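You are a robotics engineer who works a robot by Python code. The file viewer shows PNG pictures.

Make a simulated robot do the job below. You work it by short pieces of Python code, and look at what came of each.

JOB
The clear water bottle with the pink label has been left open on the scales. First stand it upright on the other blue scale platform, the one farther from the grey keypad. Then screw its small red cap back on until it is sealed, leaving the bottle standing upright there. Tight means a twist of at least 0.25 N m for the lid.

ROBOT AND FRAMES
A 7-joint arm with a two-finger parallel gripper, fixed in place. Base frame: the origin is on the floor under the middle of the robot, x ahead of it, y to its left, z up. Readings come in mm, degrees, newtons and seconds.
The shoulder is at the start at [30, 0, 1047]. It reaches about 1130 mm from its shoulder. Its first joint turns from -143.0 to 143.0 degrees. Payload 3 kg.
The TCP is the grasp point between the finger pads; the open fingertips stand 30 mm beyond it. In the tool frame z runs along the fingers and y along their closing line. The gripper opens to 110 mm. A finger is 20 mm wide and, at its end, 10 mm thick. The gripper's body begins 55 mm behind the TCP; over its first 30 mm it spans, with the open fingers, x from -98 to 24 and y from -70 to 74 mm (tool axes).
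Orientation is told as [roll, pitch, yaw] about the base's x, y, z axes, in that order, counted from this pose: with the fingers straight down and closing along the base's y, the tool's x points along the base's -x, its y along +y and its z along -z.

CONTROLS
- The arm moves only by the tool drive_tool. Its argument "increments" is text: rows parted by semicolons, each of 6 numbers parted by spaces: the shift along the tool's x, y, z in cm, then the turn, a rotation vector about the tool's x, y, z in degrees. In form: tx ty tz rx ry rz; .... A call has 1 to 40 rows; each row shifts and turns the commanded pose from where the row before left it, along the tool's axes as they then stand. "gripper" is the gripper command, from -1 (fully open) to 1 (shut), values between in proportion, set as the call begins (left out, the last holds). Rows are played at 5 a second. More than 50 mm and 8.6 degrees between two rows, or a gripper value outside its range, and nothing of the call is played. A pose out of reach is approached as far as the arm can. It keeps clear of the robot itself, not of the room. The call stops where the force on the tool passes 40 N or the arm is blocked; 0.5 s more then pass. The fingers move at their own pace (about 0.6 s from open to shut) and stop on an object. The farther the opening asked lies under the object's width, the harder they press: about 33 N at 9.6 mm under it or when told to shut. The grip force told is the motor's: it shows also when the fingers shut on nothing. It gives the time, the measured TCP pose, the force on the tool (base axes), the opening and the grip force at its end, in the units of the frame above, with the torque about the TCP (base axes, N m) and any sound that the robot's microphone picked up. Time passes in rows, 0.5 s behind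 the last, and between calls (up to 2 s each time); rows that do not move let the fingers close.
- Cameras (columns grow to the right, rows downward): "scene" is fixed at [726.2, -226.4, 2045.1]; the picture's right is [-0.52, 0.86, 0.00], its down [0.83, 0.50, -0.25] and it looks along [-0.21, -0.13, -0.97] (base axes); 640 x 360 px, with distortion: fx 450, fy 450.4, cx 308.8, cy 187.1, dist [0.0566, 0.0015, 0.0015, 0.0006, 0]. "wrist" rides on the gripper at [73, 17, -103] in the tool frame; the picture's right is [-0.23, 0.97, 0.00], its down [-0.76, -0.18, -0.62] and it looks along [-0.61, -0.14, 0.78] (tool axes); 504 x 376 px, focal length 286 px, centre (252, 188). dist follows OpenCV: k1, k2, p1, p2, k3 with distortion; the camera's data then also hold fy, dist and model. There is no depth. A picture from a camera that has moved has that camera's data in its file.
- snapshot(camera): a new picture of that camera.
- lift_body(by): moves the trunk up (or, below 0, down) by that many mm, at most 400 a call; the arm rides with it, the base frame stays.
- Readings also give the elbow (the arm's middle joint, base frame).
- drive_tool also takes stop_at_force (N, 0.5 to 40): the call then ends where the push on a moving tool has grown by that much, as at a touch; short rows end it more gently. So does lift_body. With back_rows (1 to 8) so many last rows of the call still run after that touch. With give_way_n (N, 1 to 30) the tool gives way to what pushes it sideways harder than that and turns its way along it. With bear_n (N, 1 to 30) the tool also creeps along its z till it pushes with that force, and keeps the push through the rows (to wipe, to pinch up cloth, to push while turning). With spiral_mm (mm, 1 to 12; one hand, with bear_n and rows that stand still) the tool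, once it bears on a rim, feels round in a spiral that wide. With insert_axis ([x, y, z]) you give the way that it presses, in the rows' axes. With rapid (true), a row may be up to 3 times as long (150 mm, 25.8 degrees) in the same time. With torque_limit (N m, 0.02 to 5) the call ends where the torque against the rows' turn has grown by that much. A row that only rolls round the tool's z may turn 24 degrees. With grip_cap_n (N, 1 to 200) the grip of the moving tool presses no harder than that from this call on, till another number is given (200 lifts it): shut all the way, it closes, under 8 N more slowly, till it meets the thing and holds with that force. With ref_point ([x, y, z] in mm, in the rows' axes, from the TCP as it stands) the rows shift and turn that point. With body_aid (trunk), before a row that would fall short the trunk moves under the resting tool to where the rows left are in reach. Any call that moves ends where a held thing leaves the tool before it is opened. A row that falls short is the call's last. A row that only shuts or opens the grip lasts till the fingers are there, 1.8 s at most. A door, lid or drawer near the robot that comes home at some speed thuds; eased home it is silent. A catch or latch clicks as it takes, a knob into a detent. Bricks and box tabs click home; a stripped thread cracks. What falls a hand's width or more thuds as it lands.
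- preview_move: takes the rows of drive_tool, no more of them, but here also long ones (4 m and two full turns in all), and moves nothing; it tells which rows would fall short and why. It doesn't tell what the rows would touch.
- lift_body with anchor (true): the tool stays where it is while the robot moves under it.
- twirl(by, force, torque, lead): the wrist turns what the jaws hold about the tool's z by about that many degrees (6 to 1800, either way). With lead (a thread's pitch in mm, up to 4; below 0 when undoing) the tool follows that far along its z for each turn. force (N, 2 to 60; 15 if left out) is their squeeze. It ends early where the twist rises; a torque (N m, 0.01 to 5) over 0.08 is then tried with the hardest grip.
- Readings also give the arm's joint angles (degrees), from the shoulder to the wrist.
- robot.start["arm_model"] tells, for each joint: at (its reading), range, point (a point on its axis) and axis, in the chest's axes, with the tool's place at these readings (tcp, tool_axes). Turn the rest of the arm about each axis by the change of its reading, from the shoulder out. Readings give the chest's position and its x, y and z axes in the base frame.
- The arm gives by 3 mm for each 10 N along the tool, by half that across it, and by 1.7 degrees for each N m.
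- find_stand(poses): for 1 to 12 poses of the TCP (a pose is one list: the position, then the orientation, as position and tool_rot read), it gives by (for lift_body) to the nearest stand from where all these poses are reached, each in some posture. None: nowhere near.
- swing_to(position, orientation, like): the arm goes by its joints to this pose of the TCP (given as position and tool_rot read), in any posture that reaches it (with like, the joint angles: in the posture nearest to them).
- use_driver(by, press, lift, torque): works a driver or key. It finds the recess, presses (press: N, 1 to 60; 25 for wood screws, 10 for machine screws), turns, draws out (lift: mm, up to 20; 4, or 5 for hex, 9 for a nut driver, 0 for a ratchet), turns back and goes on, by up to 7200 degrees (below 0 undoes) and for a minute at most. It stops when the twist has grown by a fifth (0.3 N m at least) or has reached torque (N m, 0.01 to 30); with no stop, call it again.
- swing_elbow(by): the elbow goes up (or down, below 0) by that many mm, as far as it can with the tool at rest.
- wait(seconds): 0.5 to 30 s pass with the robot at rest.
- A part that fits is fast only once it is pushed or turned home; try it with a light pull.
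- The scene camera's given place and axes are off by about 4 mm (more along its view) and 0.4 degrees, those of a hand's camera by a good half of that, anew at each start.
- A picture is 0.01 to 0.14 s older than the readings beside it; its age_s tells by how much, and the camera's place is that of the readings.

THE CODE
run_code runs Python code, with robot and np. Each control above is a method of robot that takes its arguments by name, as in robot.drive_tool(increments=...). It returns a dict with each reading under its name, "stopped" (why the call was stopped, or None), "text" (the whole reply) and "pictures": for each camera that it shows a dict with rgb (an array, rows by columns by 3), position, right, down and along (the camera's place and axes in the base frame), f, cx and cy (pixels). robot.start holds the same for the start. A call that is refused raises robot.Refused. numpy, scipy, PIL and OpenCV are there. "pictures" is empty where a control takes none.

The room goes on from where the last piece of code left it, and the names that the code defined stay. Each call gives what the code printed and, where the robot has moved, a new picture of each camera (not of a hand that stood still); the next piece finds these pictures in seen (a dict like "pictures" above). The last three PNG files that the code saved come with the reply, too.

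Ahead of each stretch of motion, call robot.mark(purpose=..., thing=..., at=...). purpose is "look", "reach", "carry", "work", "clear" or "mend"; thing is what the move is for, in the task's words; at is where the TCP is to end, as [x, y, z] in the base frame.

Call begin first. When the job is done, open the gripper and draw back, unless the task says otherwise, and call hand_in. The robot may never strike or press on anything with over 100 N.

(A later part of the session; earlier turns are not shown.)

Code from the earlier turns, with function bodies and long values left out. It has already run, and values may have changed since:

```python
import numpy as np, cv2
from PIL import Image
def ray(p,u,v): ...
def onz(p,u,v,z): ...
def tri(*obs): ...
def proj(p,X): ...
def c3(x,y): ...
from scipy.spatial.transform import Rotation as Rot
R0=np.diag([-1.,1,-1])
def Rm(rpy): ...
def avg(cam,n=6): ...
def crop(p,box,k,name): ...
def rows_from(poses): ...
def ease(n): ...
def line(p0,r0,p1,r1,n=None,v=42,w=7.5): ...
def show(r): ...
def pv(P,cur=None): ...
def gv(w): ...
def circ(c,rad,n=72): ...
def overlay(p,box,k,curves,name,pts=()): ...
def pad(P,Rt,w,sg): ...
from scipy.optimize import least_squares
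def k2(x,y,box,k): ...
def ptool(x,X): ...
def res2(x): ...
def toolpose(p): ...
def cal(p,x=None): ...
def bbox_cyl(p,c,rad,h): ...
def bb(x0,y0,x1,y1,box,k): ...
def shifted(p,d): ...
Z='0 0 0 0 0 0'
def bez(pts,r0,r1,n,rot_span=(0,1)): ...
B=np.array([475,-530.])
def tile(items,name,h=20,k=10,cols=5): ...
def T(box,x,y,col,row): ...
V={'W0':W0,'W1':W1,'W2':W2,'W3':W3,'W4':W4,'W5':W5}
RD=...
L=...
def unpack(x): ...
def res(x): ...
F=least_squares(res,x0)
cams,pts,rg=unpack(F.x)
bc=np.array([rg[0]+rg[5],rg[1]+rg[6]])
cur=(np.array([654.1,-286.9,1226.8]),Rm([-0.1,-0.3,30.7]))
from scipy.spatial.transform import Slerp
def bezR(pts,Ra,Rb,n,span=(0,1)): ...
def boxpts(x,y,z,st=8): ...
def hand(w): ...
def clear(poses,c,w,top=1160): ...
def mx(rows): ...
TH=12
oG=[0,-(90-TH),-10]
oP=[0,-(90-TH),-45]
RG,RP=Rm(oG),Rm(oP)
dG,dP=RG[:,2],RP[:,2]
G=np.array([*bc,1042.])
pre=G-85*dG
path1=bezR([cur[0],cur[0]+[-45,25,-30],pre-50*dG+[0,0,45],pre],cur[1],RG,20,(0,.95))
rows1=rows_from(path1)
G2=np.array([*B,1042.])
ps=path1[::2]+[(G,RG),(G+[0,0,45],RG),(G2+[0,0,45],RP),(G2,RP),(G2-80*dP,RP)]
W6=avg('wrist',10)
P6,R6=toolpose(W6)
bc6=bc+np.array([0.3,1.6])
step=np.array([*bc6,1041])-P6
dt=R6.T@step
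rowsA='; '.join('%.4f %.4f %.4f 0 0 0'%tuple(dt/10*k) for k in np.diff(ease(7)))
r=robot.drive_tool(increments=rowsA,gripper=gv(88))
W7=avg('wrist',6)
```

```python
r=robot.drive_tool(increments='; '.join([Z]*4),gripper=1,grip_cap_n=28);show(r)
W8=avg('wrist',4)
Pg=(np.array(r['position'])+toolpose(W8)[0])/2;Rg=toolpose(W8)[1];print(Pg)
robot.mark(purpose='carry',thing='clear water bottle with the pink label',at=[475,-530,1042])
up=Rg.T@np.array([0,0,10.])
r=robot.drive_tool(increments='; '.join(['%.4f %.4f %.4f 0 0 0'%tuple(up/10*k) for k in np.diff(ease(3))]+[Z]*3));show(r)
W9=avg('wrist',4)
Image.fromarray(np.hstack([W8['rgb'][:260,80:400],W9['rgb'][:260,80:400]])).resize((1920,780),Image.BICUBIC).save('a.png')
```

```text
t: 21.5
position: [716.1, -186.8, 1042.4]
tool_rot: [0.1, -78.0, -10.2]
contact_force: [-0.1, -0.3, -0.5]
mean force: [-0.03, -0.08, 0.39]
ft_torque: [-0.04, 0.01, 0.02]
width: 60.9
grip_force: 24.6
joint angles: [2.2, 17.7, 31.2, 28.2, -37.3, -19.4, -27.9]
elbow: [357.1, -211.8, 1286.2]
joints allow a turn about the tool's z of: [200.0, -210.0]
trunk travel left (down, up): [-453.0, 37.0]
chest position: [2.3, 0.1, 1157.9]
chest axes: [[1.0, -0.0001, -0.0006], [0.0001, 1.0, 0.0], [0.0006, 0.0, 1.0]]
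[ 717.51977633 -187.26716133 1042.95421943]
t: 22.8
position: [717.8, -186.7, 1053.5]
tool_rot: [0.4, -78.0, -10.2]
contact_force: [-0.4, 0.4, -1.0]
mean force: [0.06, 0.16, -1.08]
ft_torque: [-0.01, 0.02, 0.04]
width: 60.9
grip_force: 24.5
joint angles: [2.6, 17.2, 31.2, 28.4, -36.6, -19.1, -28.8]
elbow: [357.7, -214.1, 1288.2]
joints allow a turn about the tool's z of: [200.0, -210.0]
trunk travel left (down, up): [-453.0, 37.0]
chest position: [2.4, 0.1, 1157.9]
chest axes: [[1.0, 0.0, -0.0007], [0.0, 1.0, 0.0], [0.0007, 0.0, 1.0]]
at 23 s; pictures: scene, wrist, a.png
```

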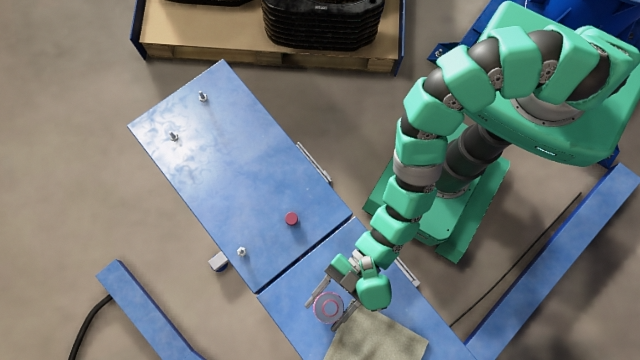

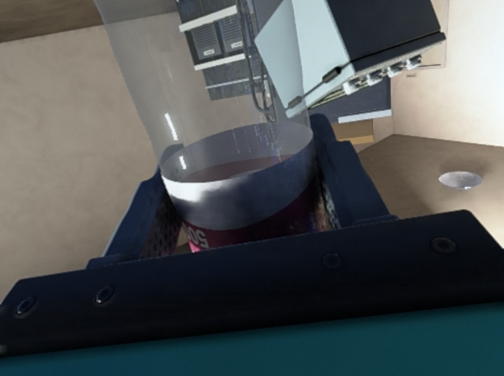

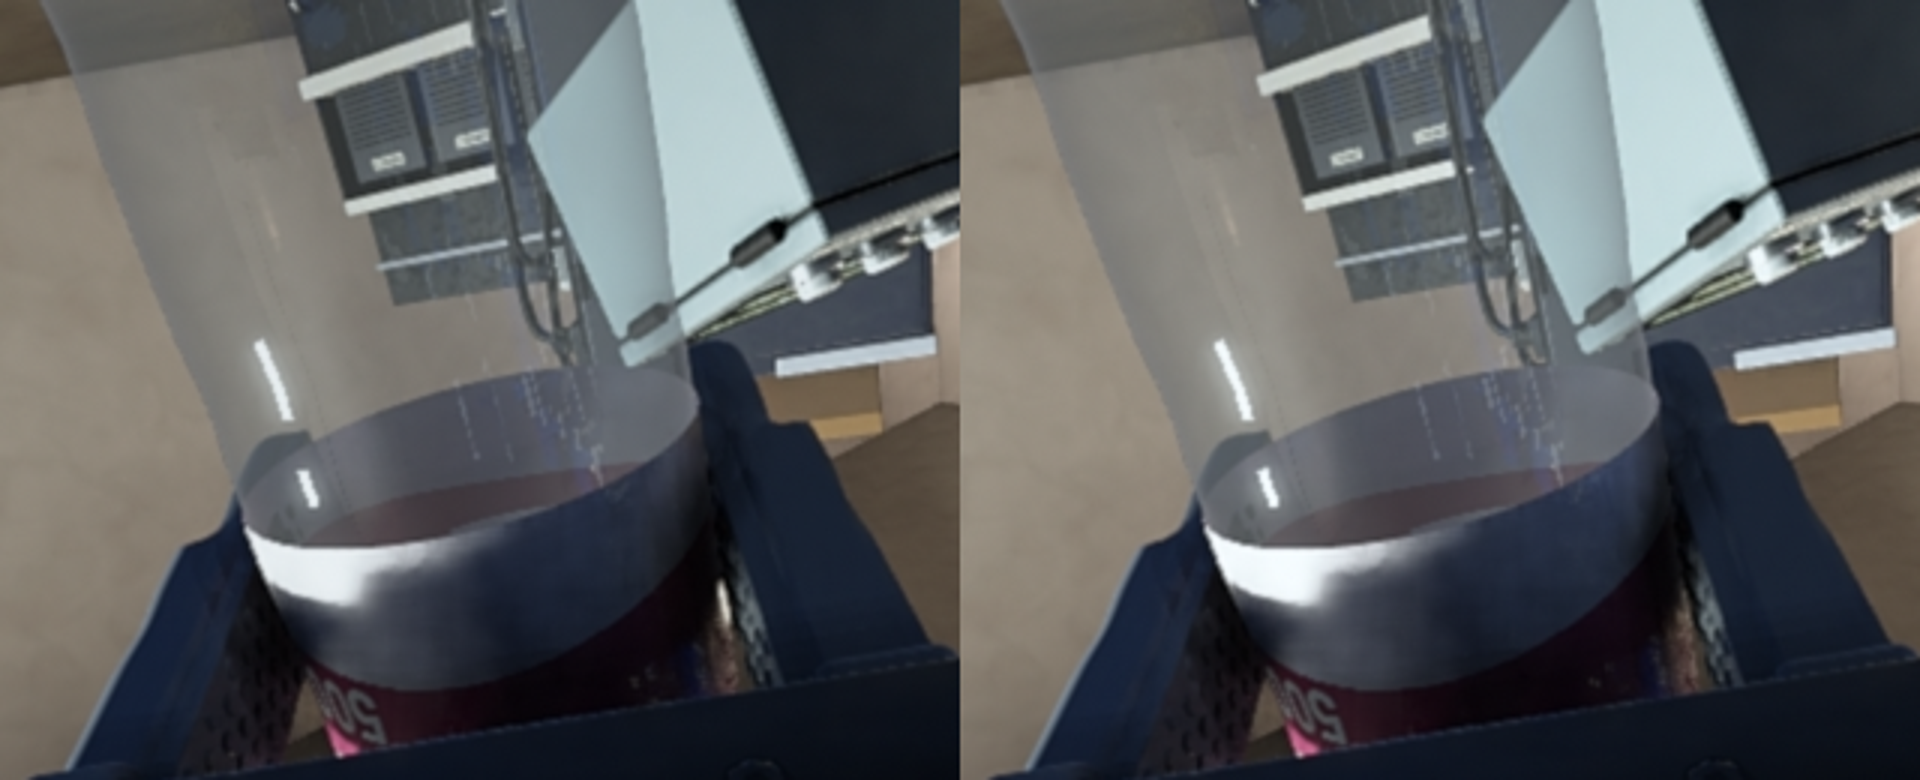

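```python
c0=np.array([717.3,-187.5,1052.6])
capxy=np.array([579.5,-370.])
def plan(az,yawcap):
    RP=Rm([0,-78,az]);dP=RP[:,2];G2=np.array([*B,1042.6])
    p2=bezR([c0,c0+[0,0,45],c0+[-25,-35,45],G2+[25,35,55],G2+[0,0,55],G2+[0,0,7]],RG,RP,22,(0.02,.96))
    back=G2-75*np.array([dP[0],dP[1],0])/np.hypot(*dP[:2])+[0,0,8]
    p3=line(G2,[0,-78,az],back,[0,-78,az],n=4)
    end=np.array([*capxy,1020.])
    p4=bezR([back,back+[-10,70,30],end+[-90,60,90],end+[0,0,60],end],RP,Rm([0,0,yawcap]),30,(0.03,.97))
    return p2,p3,p4
for az in (-45,-60):
  for yc in (0,60,100):
    p2,p3,p4=plan(az,yc)
    ps=p2[::3]+[p2[-1]]+p3[::4]+p4[2::2]+[(np.array([*capxy,957.]),p4[-1][1])]
    print(az,yc,mx(rows_from(p2)),mx(rows_from(p4)),robot.preview_move(increments=rows_from(ps))['text'][:230]);print('   ',min(c[0] for c in clear(p4,B,90)),min(c[1] for c in clear(p4,B,90)))
```

```text
-45 0 (22, np.float64(3.24), np.float64(2.65)) (30, np.float64(1.41), np.float64(4.91)) would fall short: row 13, 14 (row 13: joint 4 at its end (1 is at the shoulder); short by 8.0 mm and 2.0 degrees; another posture of the arm reaches the last pose; with body_aid the robot looks for a place from which the rows are 
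    29 970
-45 60 (22, np.float64(3.24), np.float64(2.65)) (30, np.float64(1.41), np.float64(6.87)) every row is in reach
    27 970
-45 100 (22, np.float64(3.24), np.float64(2.65)) (30, np.float64(1.41), np.float64(8.51)) every row is in reach
    24 970
-60 0 (22, np.float64(3.24), np.float64(3.79)) (30, np.float64(1.33), np.float64(5.3)) every row is in reach
    29 970
-60 60 (22, np.float64(3.24), np.float64(3.79)) (30, np.float64(1.33), np.float64(7.47)) would fall short: row 14, 15, 16, 17 (row 14: joint 4 at its end (1 is at the shoulder); short by 17.0 mm and 10.0 degrees; another posture of the arm reaches the last pose; with body_aid the robot looks for a place from which the
    29 970
-60 100 (22, np.float64(3.24), np.float64(3.79)) (30, np.float64(1.33), np.float64(9.15)) would fall short: row 13, 14, 15, 16, 17 (row 13: joint 4 at its end (1 is at the shoulder); short by 4.0 mm and 2.0 degrees; another posture of the arm reaches the last pose; with body_aid the robot looks for a place from which t
    29 970
at 23 s; pictures: scene, wrist
```

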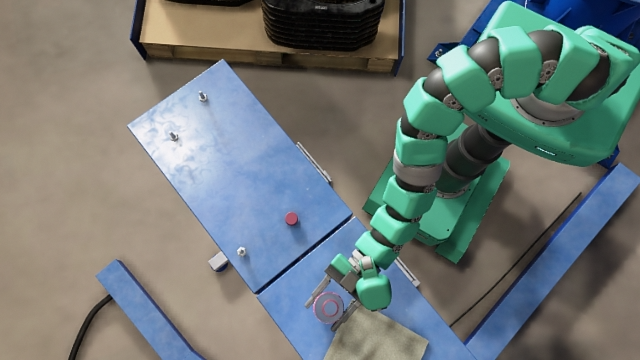

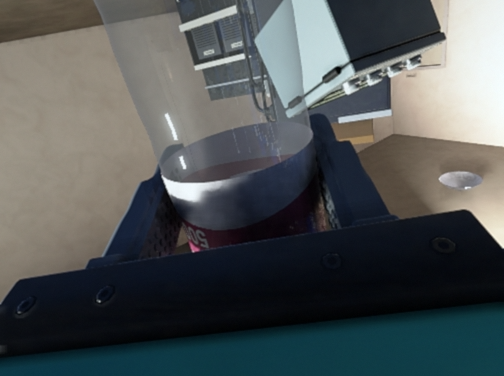

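```python
B=np.array([472,-548.]);AZ=-48
p2,p3,p4=plan(AZ,100)
rows2=rows_from(p2);print(mx(rows2));t=robot.preview_move(increments=rows2)['text'];print(t)
ps=p2[::3]+[p2[-1]]+p3[::4]+p4[2::2];print(robot.preview_move(increments=rows_from(ps))['text'][:200])
assert t.startswith('every')
robot.mark(purpose='carry',thing='clear water bottle with the pink label',at=[472,-548,1042])
r=robot.drive_tool(increments=rows2+'; '+Z+'; '+Z);show(r)
W10=avg('wrist',4);print(toolpose(W10)[0],Rot.from_matrix(toolpose(W10)[1]@R0.T).as_euler('xyz',degrees=True))
Image.fromarray(np.hstack([W8['rgb'][:260,80:400],W10['rgb'][:260,80:400]])).resize((1920,780),Image.BICUBIC).save('a.png')
```

```text
(22, np.float64(3.36), np.float64(2.88))
every row is in reach
every row is in reach
t: 27.7
position: [473.6, -544.2, 1049.7]
tool_rot: [-0.5, -78.0, -47.3]
contact_force: [0.0, -0.4, -0.6]
mean force: [-0.35, -0.07, -1.11]
ft_torque: [0.03, 0.02, -0.01]
width: 60.9
grip_force: 24.5
joint angles: [37.0, 17.0, 34.0, 28.9, -35.7, -19.6, -34.1]
elbow: [160.4, -357.4, 1283.1]
joints allow a turn about the tool's z of: [200.0, -210.0]
trunk travel left (down, up): [-453.0, 37.0]
chest position: [2.1, 0.0, 1157.9]
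chest axes: [[1.0, 0.0, -0.0004], [0.0, 1.0, 0.0001], [0.0004, -0.0001, 1.0]]
[ 474.37538264 -547.5401251  1049.84567702] [ -1.00217324 -77.89632731 -46.99447627]
at 28 s; pictures: scene, wrist, a.png
```

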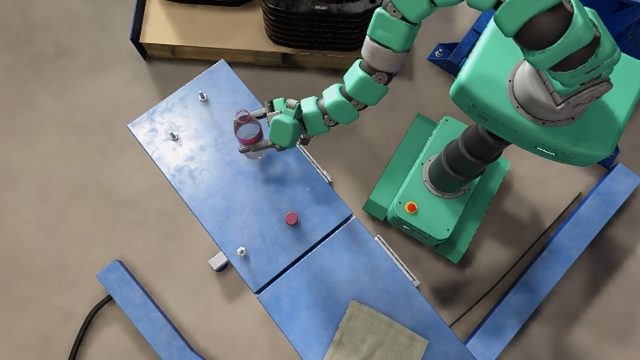

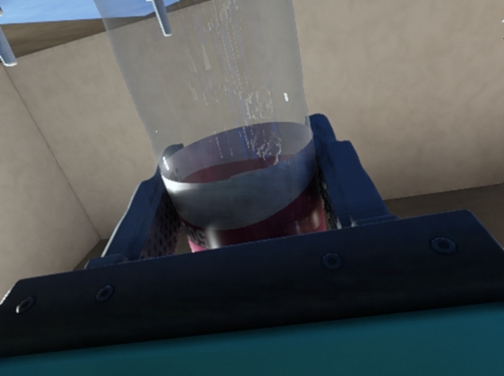

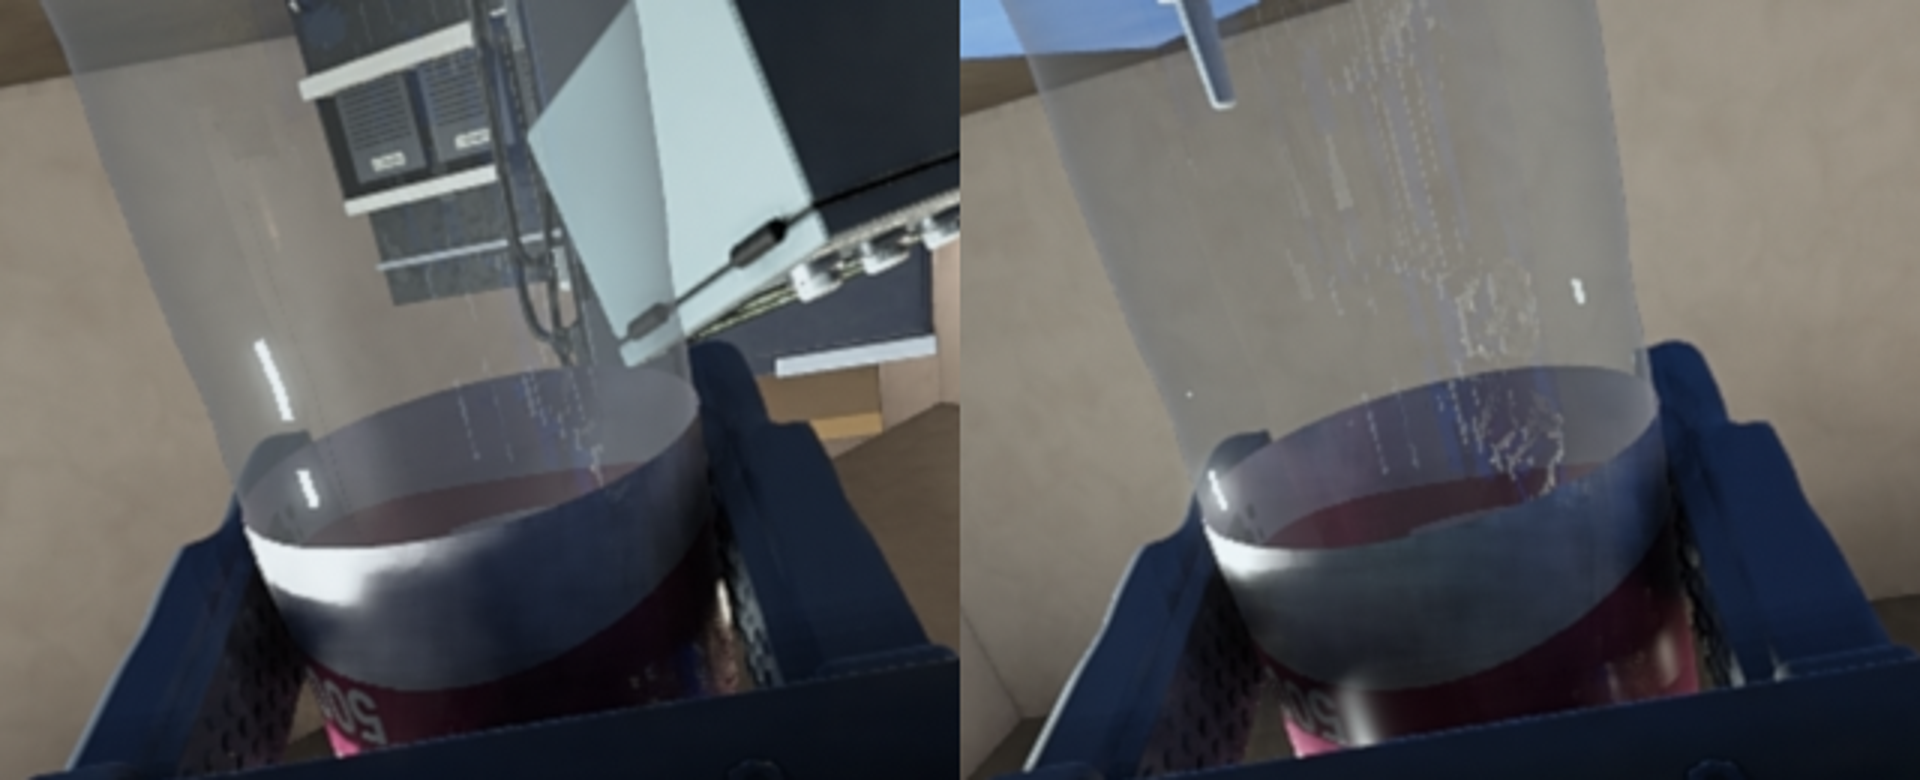

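```python
RP=Rm([0,-78,AZ]);dn=RP.T@np.array([0,0,-1.])
r=robot.drive_tool(increments='; '.join(['%.4f %.4f %.4f 0 0 0'%tuple(dn*k/10) for k in [2.5,2,1.5,1.2,1,1,1,1,1,1,1]]),stop_at_force=3);show(r)
```

```text
t: 29.3
position: [471.2, -547.0, 1043.1]
tool_rot: [-0.3, -78.0, -47.7]
contact_force: [0.4, 1.2, 2.1]
ft_torque: [0.01, -0.07, -0.01]
width: 61.2
grip_force: 24.5
joint angles: [36.9, 17.3, 34.0, 28.8, -36.4, -19.8, -33.2]
elbow: [164.0, -357.3, 1277.8]
joints allow a turn about the tool's z of: [200.0, -210.0]
trunk travel left (down, up): [-453.0, 37.0]
chest position: [1.9, 0.1, 1157.9]
chest axes: [[1.0, 0.0, -0.0003], [0.0, 1.0, 0.0], [0.0003, 0.0, 1.0]]
stopped in row 6: the force on the tool changed by as much as was asked; the commanded pose now lies on the row's line, as far along as the tool got
at 29 s; pictures: scene, wrist
```

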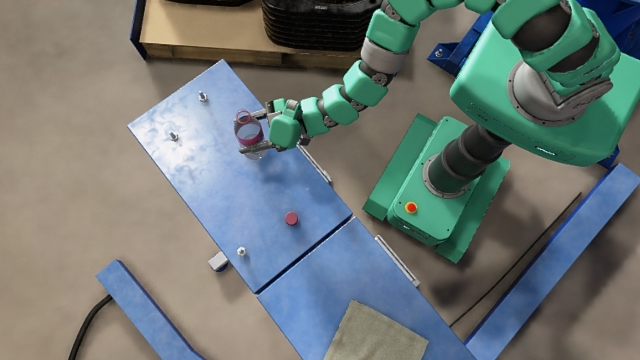

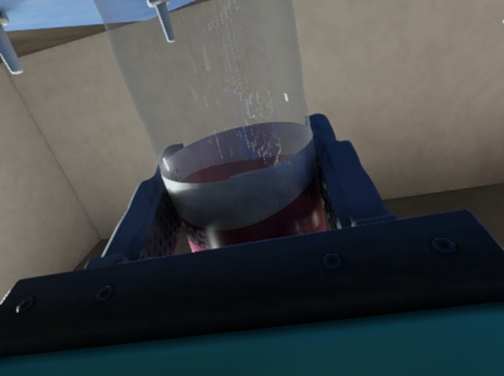

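```python
Wq=avg('wrist',2);Pset=(np.array(r['position'])+toolpose(Wq)[0])/2;print(Pset)
G2=np.array([472,-547.5,1042.5]);dP=RP[:,2];h=np.array([dP[0],dP[1],0])/np.hypot(*dP[:2])
back=G2-82*h+[0,0,22]
rows3='; '.join([Z]*3)+'; '+rows_from(line(G2,[0,-78,AZ],back,[0,-78,AZ],n=7))
t=robot.preview_move(increments=rows3)['text'];print(t);assert t.startswith('every')
robot.mark(purpose='clear',thing='clear water bottle with the pink label',at=back.round(0).tolist())
r=robot.drive_tool(increments=rows3,gripper=gv(92));show(r)
W11=avg('wrist',10);S11=avg('scene',10);print(toolpose(W11)[0])
overlay(cal(W11),(0,0,504,376),3,[circ([*G2[:2],1026],32),circ([*G2[:2],1082],30),circ([*G2[:2],1142],15.7),circ([*G2[:2],1159],13.5)],'a.png')
overlay(cams['S']|{'rgb':S11['rgb']},(215,95,295,175),12,[circ([*G2[:2],925],30),circ([*G2[:2],1082],30),circ([*G2[:2],1142],15.7)],'b.png')
```

```text
[ 471.50120425 -547.43830198 1043.74999285]
every row is in reach
t: 32.2
position: [417.3, -483.9, 1066.1]
tool_rot: [-0.3, -77.8, -48.0]
contact_force: [-0.5, -0.4, 0.1]
ft_torque: [0.0, -0.02, -0.02]
width: 92.0
grip_force: 0.1
joint angles: [55.1, 16.4, 29.6, 35.9, -36.9, -24.0, -45.6]
elbow: [96.9, -353.0, 1286.7]
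joints allow a turn about the tool's z of: [220.0, -220.0]
trunk travel left (down, up): [-453.0, 37.0]
chest position: [1.9, 0.0, 1157.9]
chest axes: [[1.0, 0.0, -0.0002], [0.0, 1.0, 0.0001], [0.0002, -0.0001, 1.0]]
[ 418.19087427 -486.12518861 1064.09208692]
at 32 s; pictures: scene, wrist, a.png, b.png
```

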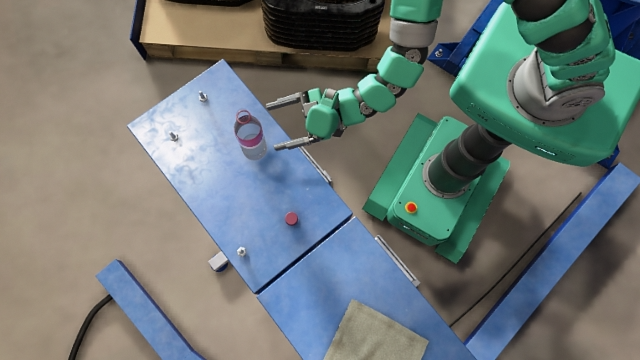

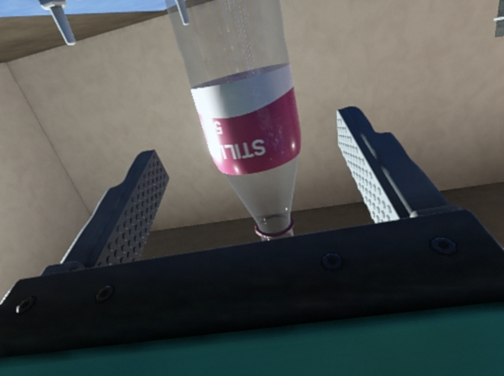

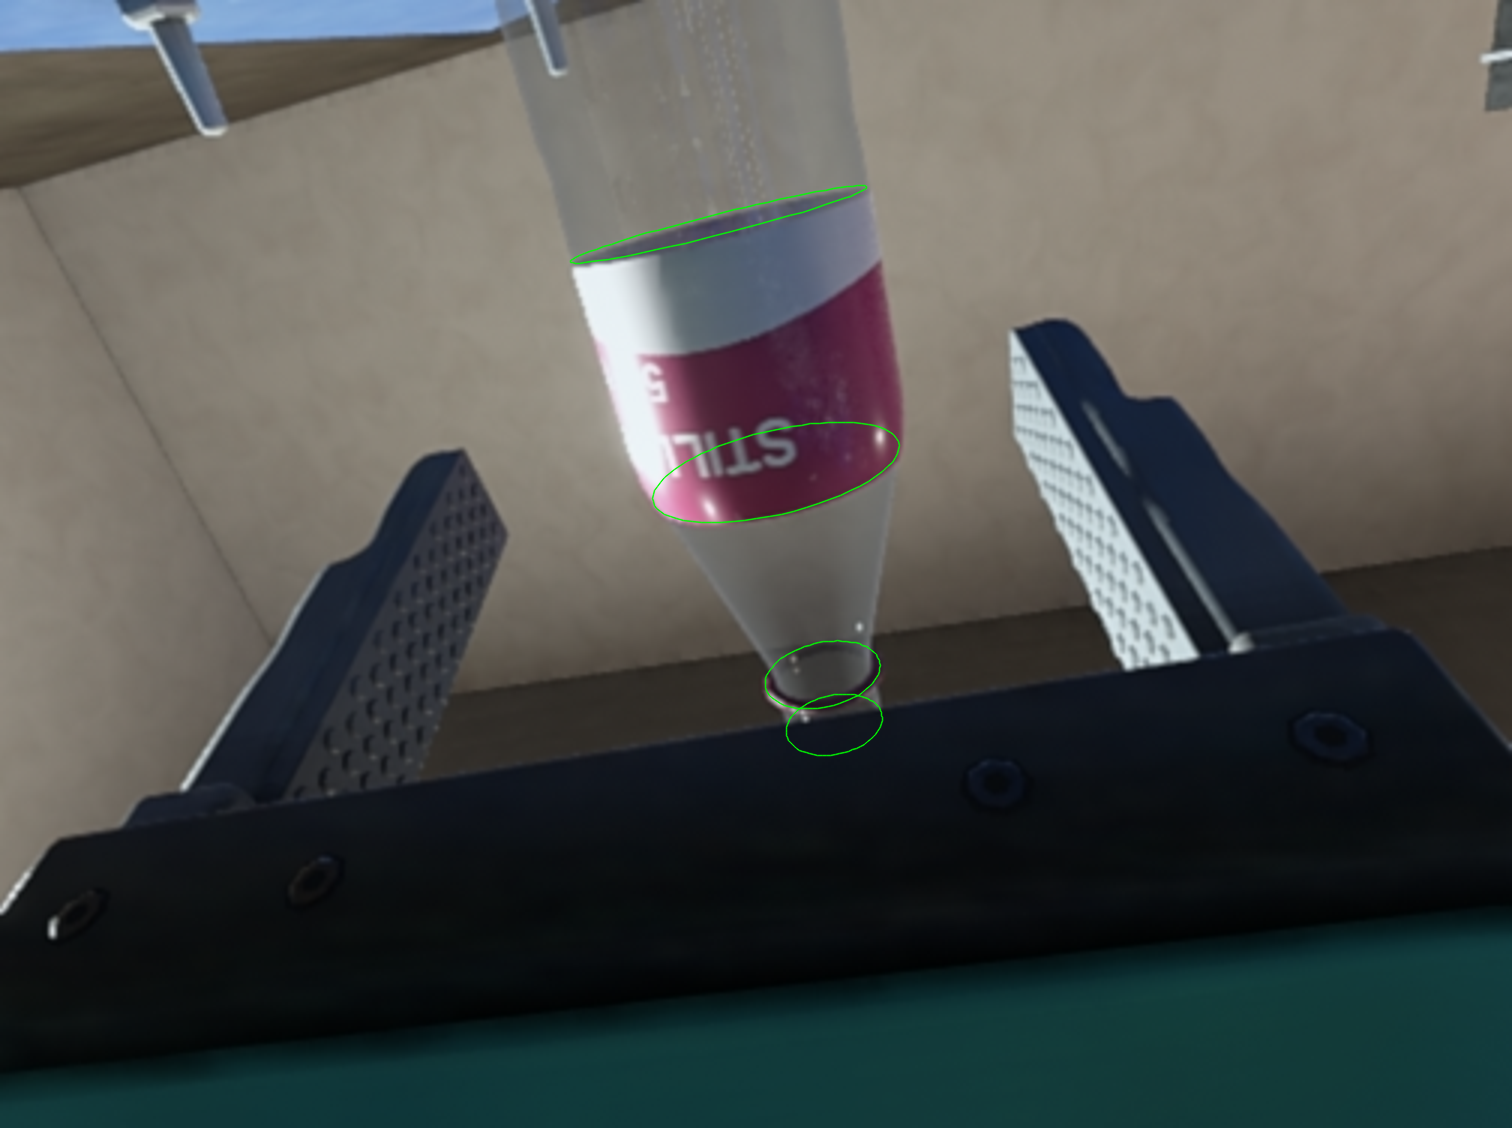

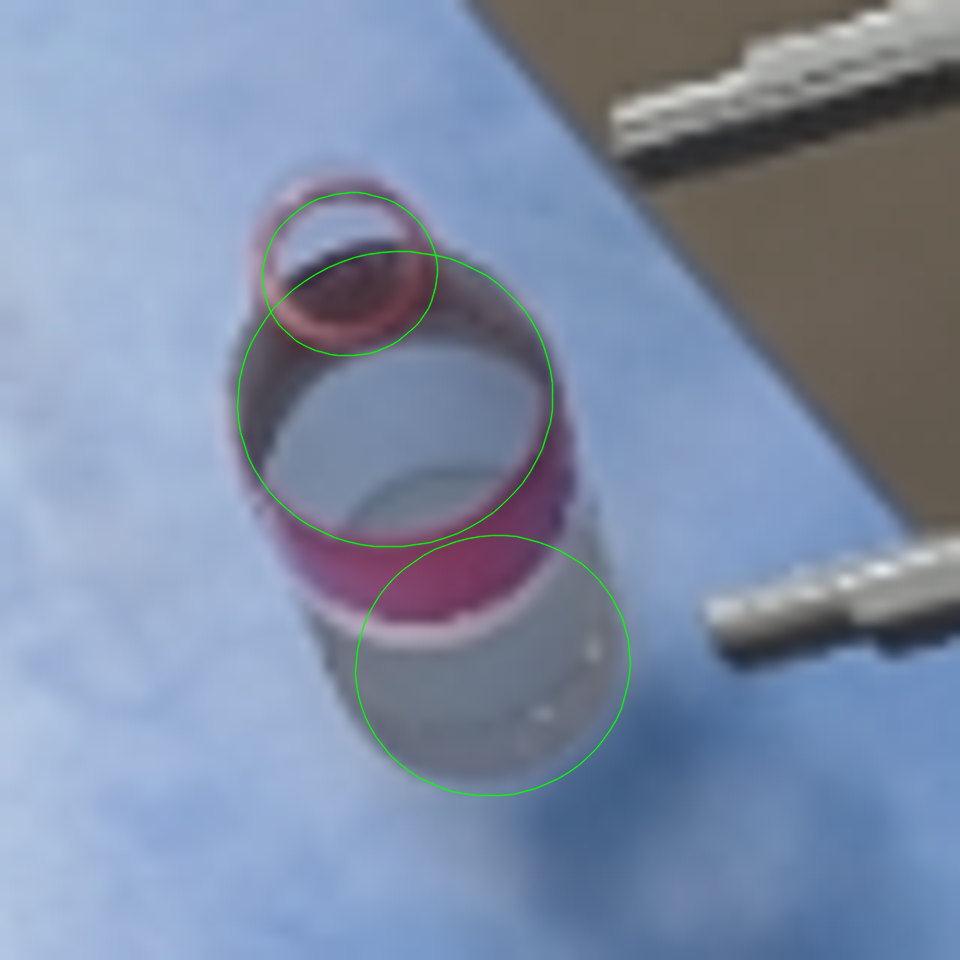

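```python
B=np.array([471.3,-548.])
st=back.copy()
for yc,n in ((90,26),(100,28),(110,30)):
    end=np.array([*capxy,1005.])
    p4=bezR([st,st+[0,60,35],end+[-90,50,110],end+[0,0,70],end],RP,Rm([0,0,yc]),n,(0.02,.98))
    rows4=rows_from(p4);cl=clear(p4,B,70)
    print(yc,mx(rows4),robot.preview_move(increments=rows4)['text'][:250]);print([c[0] for c in cl],min(c[1] for c in cl))
    Rc=p4[-1][1]
    ps=p4[::2]+[(np.array([*capxy,958.]),Rc),(np.array([*capxy,1150.]),Rc),(np.array([*B,1215.]),Rc),(np.array([*B,1178.]),Rc)]+[(np.array([*B,1178.]),Rm([0,0,yc-k])) for k in (100,200,300)]
    print('  ',robot.preview_move(increments=rows_from(ps))['text'][:250])
```

```text
90 (26, np.float64(1.7), np.float64(9.27)) every row is in reach
[28, 28, 29, 29, 29, 30, 32, 34, 37, 44, 54, 68, 84, 90, 82, 85, 78, 70, 67, 71, 68, 66, 66, 69, 70, 69, 69] 975
   every row is in reach
100 (28, np.float64(1.58), np.float64(9.05)) every row is in reach
[28, 28, 29, 29, 29, 30, 31, 32, 34, 39, 46, 58, 73, 89, 85, 80, 83, 70, 64, 63, 65, 61, 62, 65, 70, 75, 76, 76, 75] 975
   every row is in reach
110 (30, np.float64(1.47), np.float64(8.87)) every row is in reach
[28, 28, 29, 30, 29, 29, 30, 32, 33, 35, 41, 50, 63, 78, 88, 81, 79, 74, 64, 58, 59, 58, 56, 60, 67, 75, 82, 85, 84, 83, 83] 975
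   would fall short: row 18, 19, 20, 21, 22 (row 18: joint 5 at its end (1 is at the shoulder); short by 35.0 mm and 0.0 degrees; another posture of the arm reaches the last pose; with body_aid the robot looks for a place from which the rows are in reac
at 32 s; pictures: scene, wrist
```

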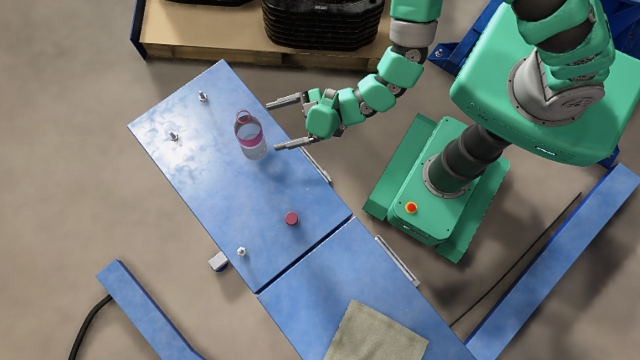

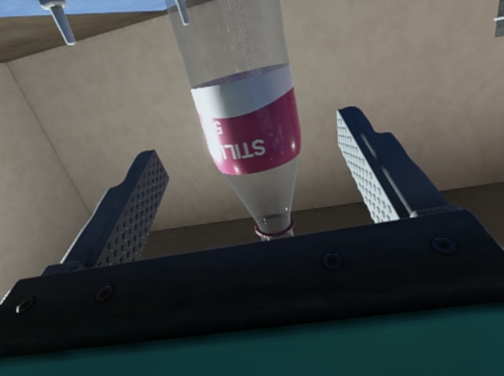

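```python
def ease2(n,a=.3):
    t=np.linspace(0,1,400);v=np.minimum(1,np.minimum(t,1-t)/a);v=np.sin(v*np.pi/2);c=np.cumsum(v);c=(c-c[0])/(c[-1]-c[0]);return np.interp(np.linspace(0,1,n+1),t,c)
def bezE(pts,es):
    from math import comb
    pts=[np.array(p,float) for p in pts];m=len(pts)-1
    u=np.linspace(0,1,400);C=sum(comb(m,i)*np.outer((1-u)**(m-i)*u**i,pts[i]) for i in range(m+1))
    Ln=np.r_[0,np.cumsum(np.linalg.norm(np.diff(C,axis=0),axis=1))];Ln/=Ln[-1]
    return [np.array([np.interp(e,Ln,C[:,j]) for j in range(3)]) for e in es]
def mk(yc,azend,n):
    es=ease2(n);P=bezE([st,st+[0,60,35],end+[-90,50,110],end+[0,0,70],end],es);out=[]
    for p,e in zip(P,es):
        az=AZ+(azend-AZ)*e;roll=(yc-azend)*e
        out.append((p,Rm([0,-78*(1-e),az])@Rot.from_euler('z',-roll,degrees=True).as_matrix()))
    return out
for yc in (90,100):
  for azend in (-48,-20,10,40,70):
    p4=mk(yc,azend,27);Rc=p4[-1][1];assert np.allclose(Rc,Rm([0,0,yc]),atol=1e-6)
    ps=p4+[(np.array([*capxy,958.]),Rc),(np.array([*capxy,1150.]),Rc),(np.array([*B,1215.]),Rc),(np.array([*B,1178.]),Rc)]+[(np.array([*B,1178.]),Rm([0,0,yc-k])) for k in (100,200,260,290,310,330)]
    print(yc,azend,mx(rows_from(p4)),min(c[0] for c in clear(p4[6:],B,70)),robot.preview_move(increments=rows_from(ps))['text'][:150])
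```

```text
90 -48 (27, np.float64(1.33), np.float64(7.51)) 39 would fall short: row 37 (row 37: joint 6, 7 at its end (1 is at the shoulder); short by 2.0 mm and 4.0 degrees; another posture of the arm reaches th
90 -20 (27, np.float64(1.33), np.float64(7.45)) 37 would fall short: row 37 (row 37: joint 6, 7 at its end (1 is at the shoulder); short by 1.0 mm and 4.0 degrees; another posture of the arm reaches th
90 10 (27, np.float64(1.33), np.float64(7.42)) 33 would fall short: row 37 (row 37: joint 6, 7 at its end (1 is at the shoulder); short by 2.0 mm and 4.0 degrees; another posture of the arm reaches th
90 40 (27, np.float64(1.33), np.float64(7.42)) 30 would fall short: row 37 (row 37: joint 6, 7 at its end (1 is at the shoulder); short by 2.0 mm and 4.0 degrees; another posture of the arm reaches th
90 70 (27, np.float64(1.33), np.float64(7.46)) 28 would fall short: row 37 (row 37: joint 6, 7 at its end (1 is at the shoulder); short by 2.0 mm and 4.0 degrees; another posture of the arm reaches th
100 -48 (27, np.float64(1.33), np.float64(7.92)) 39 every row is in reach
100 -20 (27, np.float64(1.33), np.float64(7.86)) 36 every row is in reach
100 10 (27, np.float64(1.33), np.float64(7.83)) 33 every row is in reach
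100 40 (27, np.float64(1.33), np.float64(7.83)) 30 every row is in reach
100 70 (27, np.float64(1.33), np.float64(7.86)) 27 every row is in reach
at 32 s; pictures: scene, wrist
```

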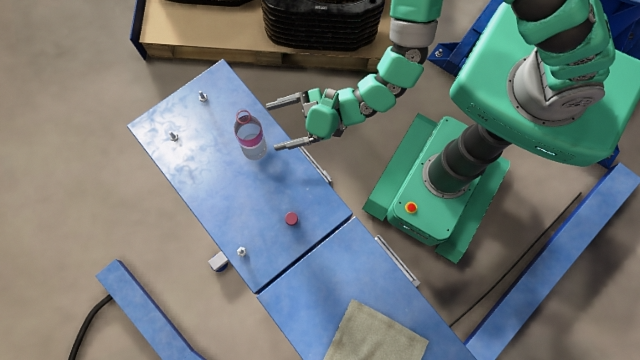

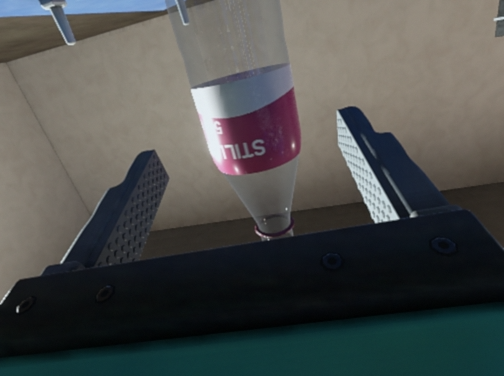

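```python
YC=100
p4=mk(YC,-35,27)
robot.mark(purpose='reach',thing='small red cap',at=[580,-370,958])
r=robot.drive_tool(increments=rows_from(p4),gripper=gv(54));show(r)
W12=avg('wrist',10);S12=avg('scene',4);print(toolpose(W12)[0],Rot.from_matrix(toolpose(W12)[1]@R0.T).as_euler('xyz',degrees=True))
RD['W12']=r['position']
overlay(cal(W12),(190,60,320,190),8,[circ([*capxy,943],16),circ([*capxy,925],16)],'a.png')
```

```text
t: 37.9
position: [580.6, -369.3, 1006.0]
tool_rot: [0.1, -0.4, 99.9]
contact_force: [0.1, -0.8, -0.9]
ft_torque: [0.02, 0.01, -0.01]
width: 54.7
grip_force: 0.0
joint angles: [14.3, 20.4, 15.3, 12.8, -15.5, 21.8, -134.9]
elbow: [415.4, -257.6, 1377.3]
joints allow a turn about the tool's z of: [320.0, -30.0]
trunk travel left (down, up): [-453.0, 37.0]
chest position: [1.6, -0.0, 1160.4]
chest axes: [[1.0, 0.0, -0.0009], [0.0, 1.0, 0.0001], [0.0009, -0.0001, 1.0]]
[ 580.56415357 -369.68586356 1005.67953207] [ 0.16393715 -0.4121295  99.91091082]
at 38 s; pictures: scene, wrist, a.png
```

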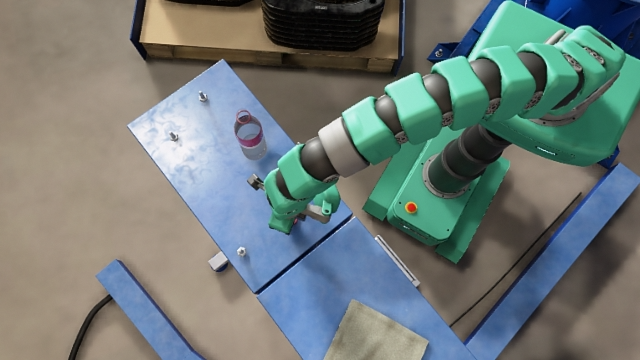

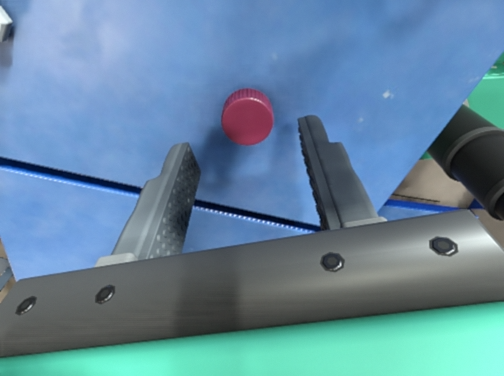

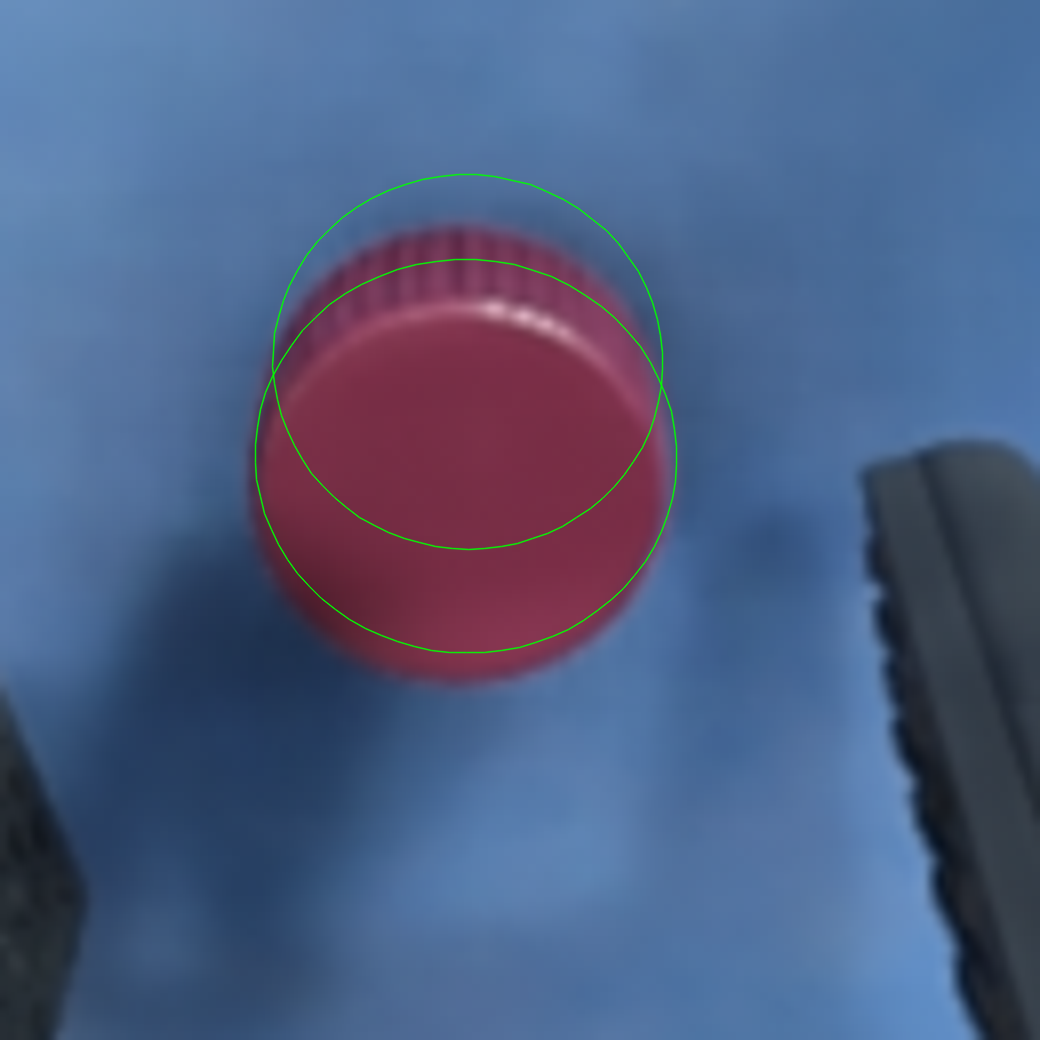

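```python
V['W12']=W12;vn=list(V)
Lc=dict(L);del L['cap'];names=list(L)
capobs={'W12':bb(249,225,673,688,(190,60),8),'W0':np.r_[T((303,175),1723,521,4,1),T((303,175),1881,679,4,1)]}
captop={'W1':k2(432,478,(92,14),20),'S':k2(385,405,(272,198),20)}
nearTop=k2(460,303,(190,60),8)[1]
X0=[tri(*[((cams['S'] if v=='S' else cams[v]),*uv) for v,uv in L[n].items()])[0] for n in names]
res_old=res
def res(x):
    o=[res_old(x[:-5])];cm,pt,rg_=unpack(x[:-5]);c=x[-5:]  # x,y,ztop,rad,h
    for v,b in capobs.items(): o.append((bbox_cyl(cm[v],[c[0],c[1],c[2]-c[4]/2-.4],c[3],c[4]-.8)+np.array([-1,-1,1,1])*rg_[7]-b)/.35)
    for v,uv in captop.items(): o.append((proj(cm[v],c[:3])[0]-uv)/.5)
    o.append([(proj(cm['W12'],circ([c[0],c[1],c[2]-.5],c[3]-.5))[:,1].min()-nearTop)/.4,(c[2]-c[4]-pt[names.index('speck'),2])/.5,(pt[names.index('c3'),2]-pt[names.index('speck'),2])/1])
    return np.concatenate(o)
x0=np.r_[F.x[:15],np.zeros(6*len(vn)),np.ravel(X0),rg,579,-368,942,16,17]
F2=least_squares(res,x0);sd=np.sqrt(np.diag(np.linalg.inv(F2.jac.T@F2.jac)))
cams2,pts2,rg2=unpack(F2.x[:-5]);cp=F2.x[-5:]
print(np.sqrt(np.mean(F2.fun**2)),'wrist',F2.x[:6].round(2),'finger',F2.x[12:15].round(2));print('cap',cp.round(2),sd[-5:].round(2));print('ring',rg2.round(1));print(pts2.round(1))
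print('P12',cams2['W12']['P'].round(2),'rel tool',cams2['W12']['R'].T@(cp[:3]-cams2['W12']['P']))
overlay(cams2['W12'],(190,60,320,190),8,[circ(cp[:3],cp[3]),circ(cp[:3]-[0,0,cp[4]],cp[3])],'a.png')
```

```text
0.7882387425922919 wrist [ 0.28  3.97  2.29  0.01 -0.16  0.09] finger [ 0.97  1.17 -0.22]
cap [ 579.9  -368.66  945.38   15.95   15.25] [0.58 0.65 1.45 0.18 0.77]
ring [ 719.1 -188.2 1143.    15.8    1.9   -2.2   -2.8    0.3]
[[ 711.7 -433.5  967.9]
 [ 697.1 -449.6  929.8]
 [ 779.3 -353.4  929.7]
 [ 855.6   58.2  944. ]
 [ 888.7   78.3  933.8]
 [ 669.4 -144.4  930.6]
 [ 658.9   53.5  937.1]
 [ 297.9 -765.7  925.8]
 [ 553.6 -748.4  929.7]]
P12 [ 580.51 -370.25 1005.41] rel tool [-1.27151786  0.14822152 60.04265543]
at 38 s; pictures: a.png
```

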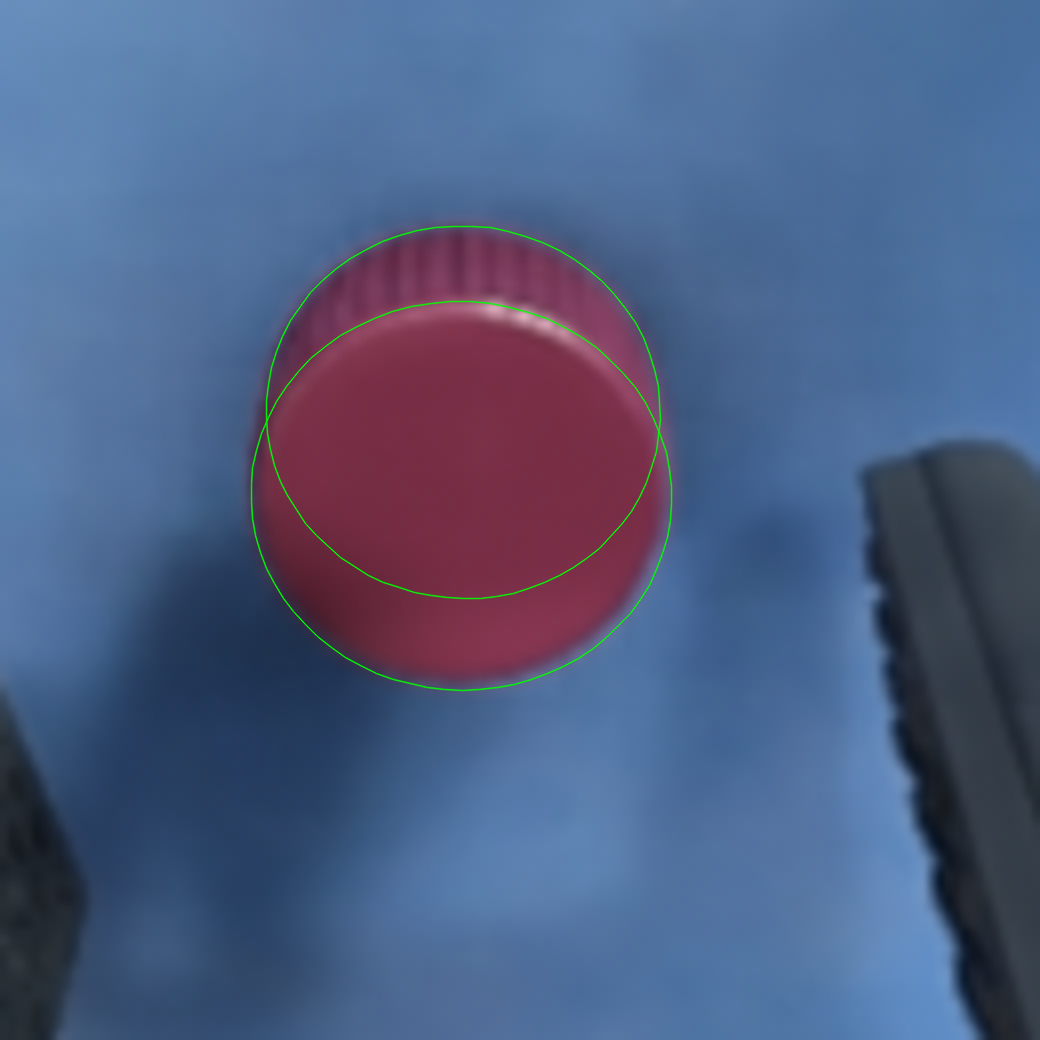

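```python
calib=F2.x[:6].copy()
Pa,Ra=cams2['W12']['P'],cams2['W12']['R'];Rc=Rm([0,0,YC])
tgt=np.array([cp[0],cp[1],960.5])
sl=Slerp([0,1],Rot.from_matrix([Ra,Rc]))
pa=[(Pa+(np.array([tgt[0],tgt[1],970])-Pa)*e,sl(e).as_matrix()) for e in ease(5)]
robot.mark(purpose='reach',thing='small red cap',at=tgt.round(0).tolist())
r=robot.drive_tool(increments=rows_from(pa),gripper=gv(46));print(r['position'],r['tool_rot'],r['contact_force'])
r=robot.drive_tool(increments='0 0 .3 0 0 0; 0 0 .3 0 0 0; 0 0 .2 0 0 0; 0 0 .15 0 0 0',stop_at_force=3);show(r)
W13=avg('wrist',10);print(toolpose(W13)[0],Rot.from_matrix(toolpose(W13)[1]@R0.T).as_euler('xyz',degrees=True))
RD['W13']=r['position']
overlay(cal(W13),(180,90,330,220),8,[circ(cp[:3],cp[3]),circ(cp[:3]-[0,0,cp[4]],cp[3])],'a.png')
```

```text
[579.4, -366.1, 969.0] [0.0, 0.1, 99.9] [0.2, -0.3, -1.0]
t: 40.4
position: [579.6, -367.9, 961.0]
tool_rot: [0.0, 0.1, 99.9]
contact_force: [1.0, -0.2, -0.4]
ft_torque: [-0.03, 0.0, 0.01]
width: 45.6
grip_force: 0.1
joint angles: [14.3, 21.7, 15.5, 13.3, -14.7, 19.8, -135.2]
elbow: [425.4, -260.5, 1350.8]
joints allow a turn about the tool's z of: [320.0, -30.0]
trunk travel left (down, up): [-453.0, 37.0]
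chest position: [1.4, -0.0, 1160.4]
chest axes: [[1.0, 0.0, -0.0007], [0.0, 1.0, 0.0001], [0.0007, -0.0001, 1.0]]
[ 579.63844388 -369.38932763  960.1622502 ] [ 0.07242984  0.17015777 99.88613362]
at 40 s; pictures: scene, wrist, a.png
```

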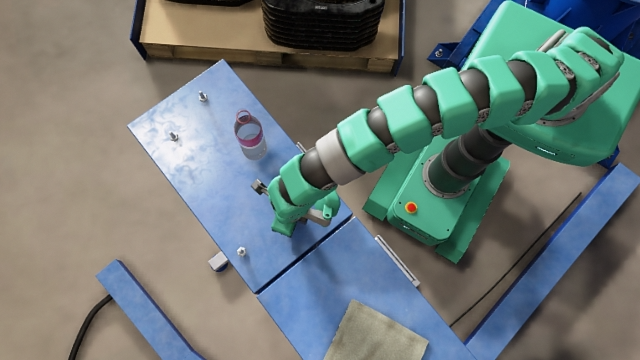

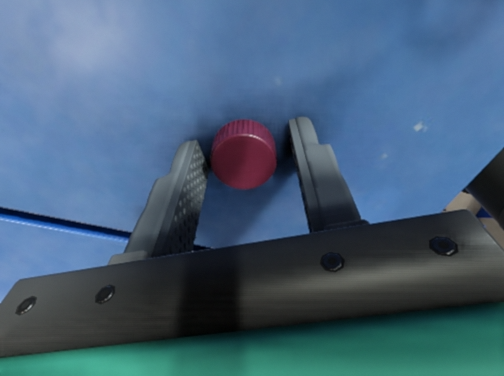

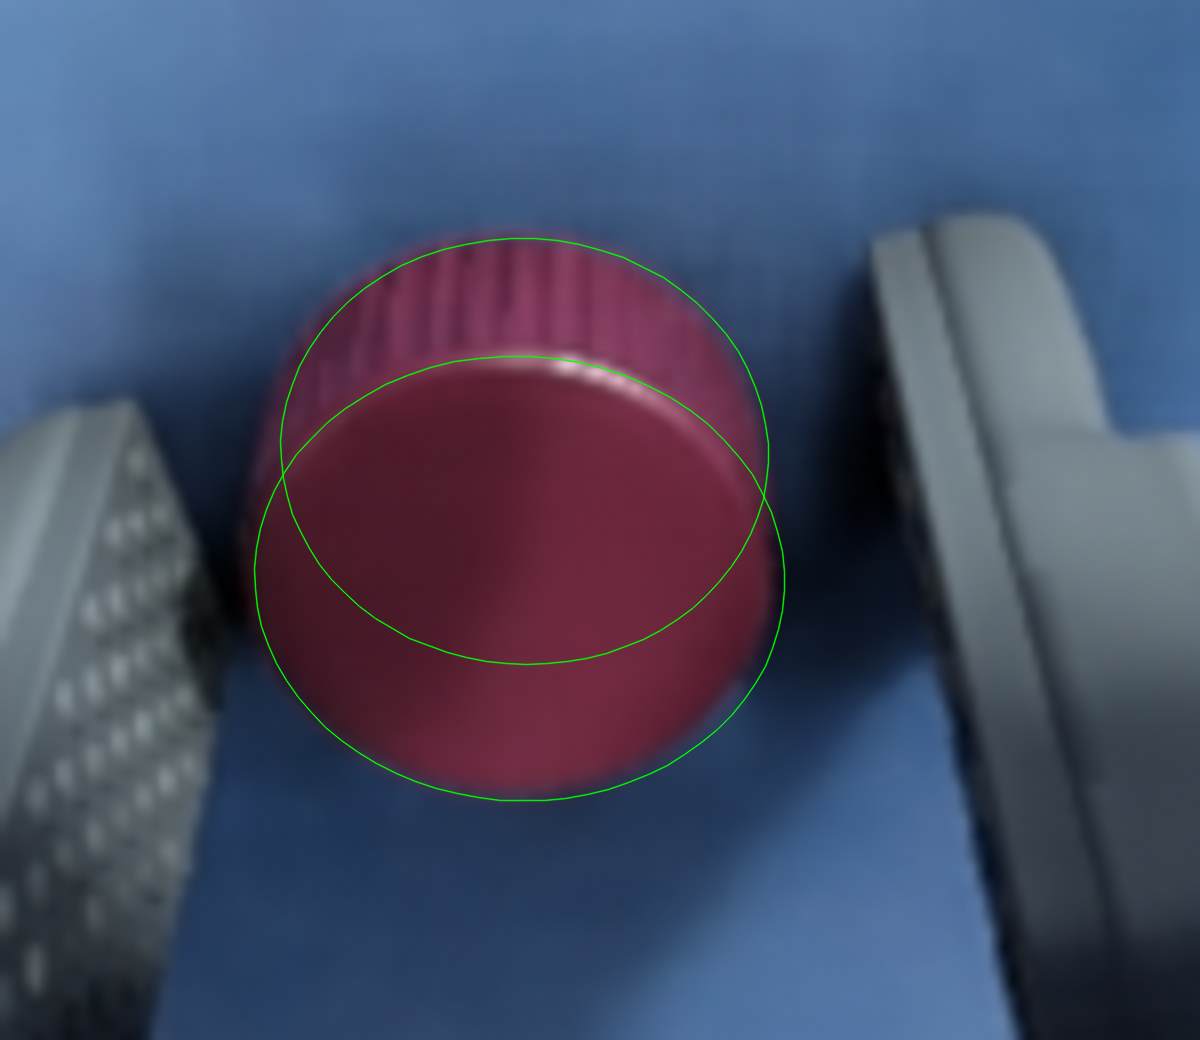

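```python
r=robot.drive_tool(increments='; '.join([Z]*3),gripper=1,grip_cap_n=200);show(r)
W14=avg('wrist',10);RD['W14']=r['position'];print(toolpose(W14)[0])
crop(W14,(180,90,330,220),8,'a.png')
```

```text
t: 41.6
position: [579.4, -367.5, 961.2]
tool_rot: [0.0, 0.1, 99.9]
contact_force: [0.2, -0.3, 0.1]
mean force: [0.06, -0.1, 0.01]
ft_torque: [0.01, 0.02, -0.03]
width: 30.3
grip_force: 33.0
joint angles: [14.3, 21.7, 15.5, 13.3, -14.8, 19.8, -135.1]
elbow: [426.3, -259.5, 1346.9]
joints allow a turn about the tool's z of: [320.0, -30.0]
trunk travel left (down, up): [-453.0, 37.0]
chest position: [1.4, 0.1, 1160.4]
chest axes: [[1.0, 0.0, -0.0007], [0.0, 1.0, 0.0], [0.0007, 0.0, 1.0]]
[ 579.4184254  -368.99361403  960.45441556]
at 42 s; pictures: scene, wrist, a.png
```

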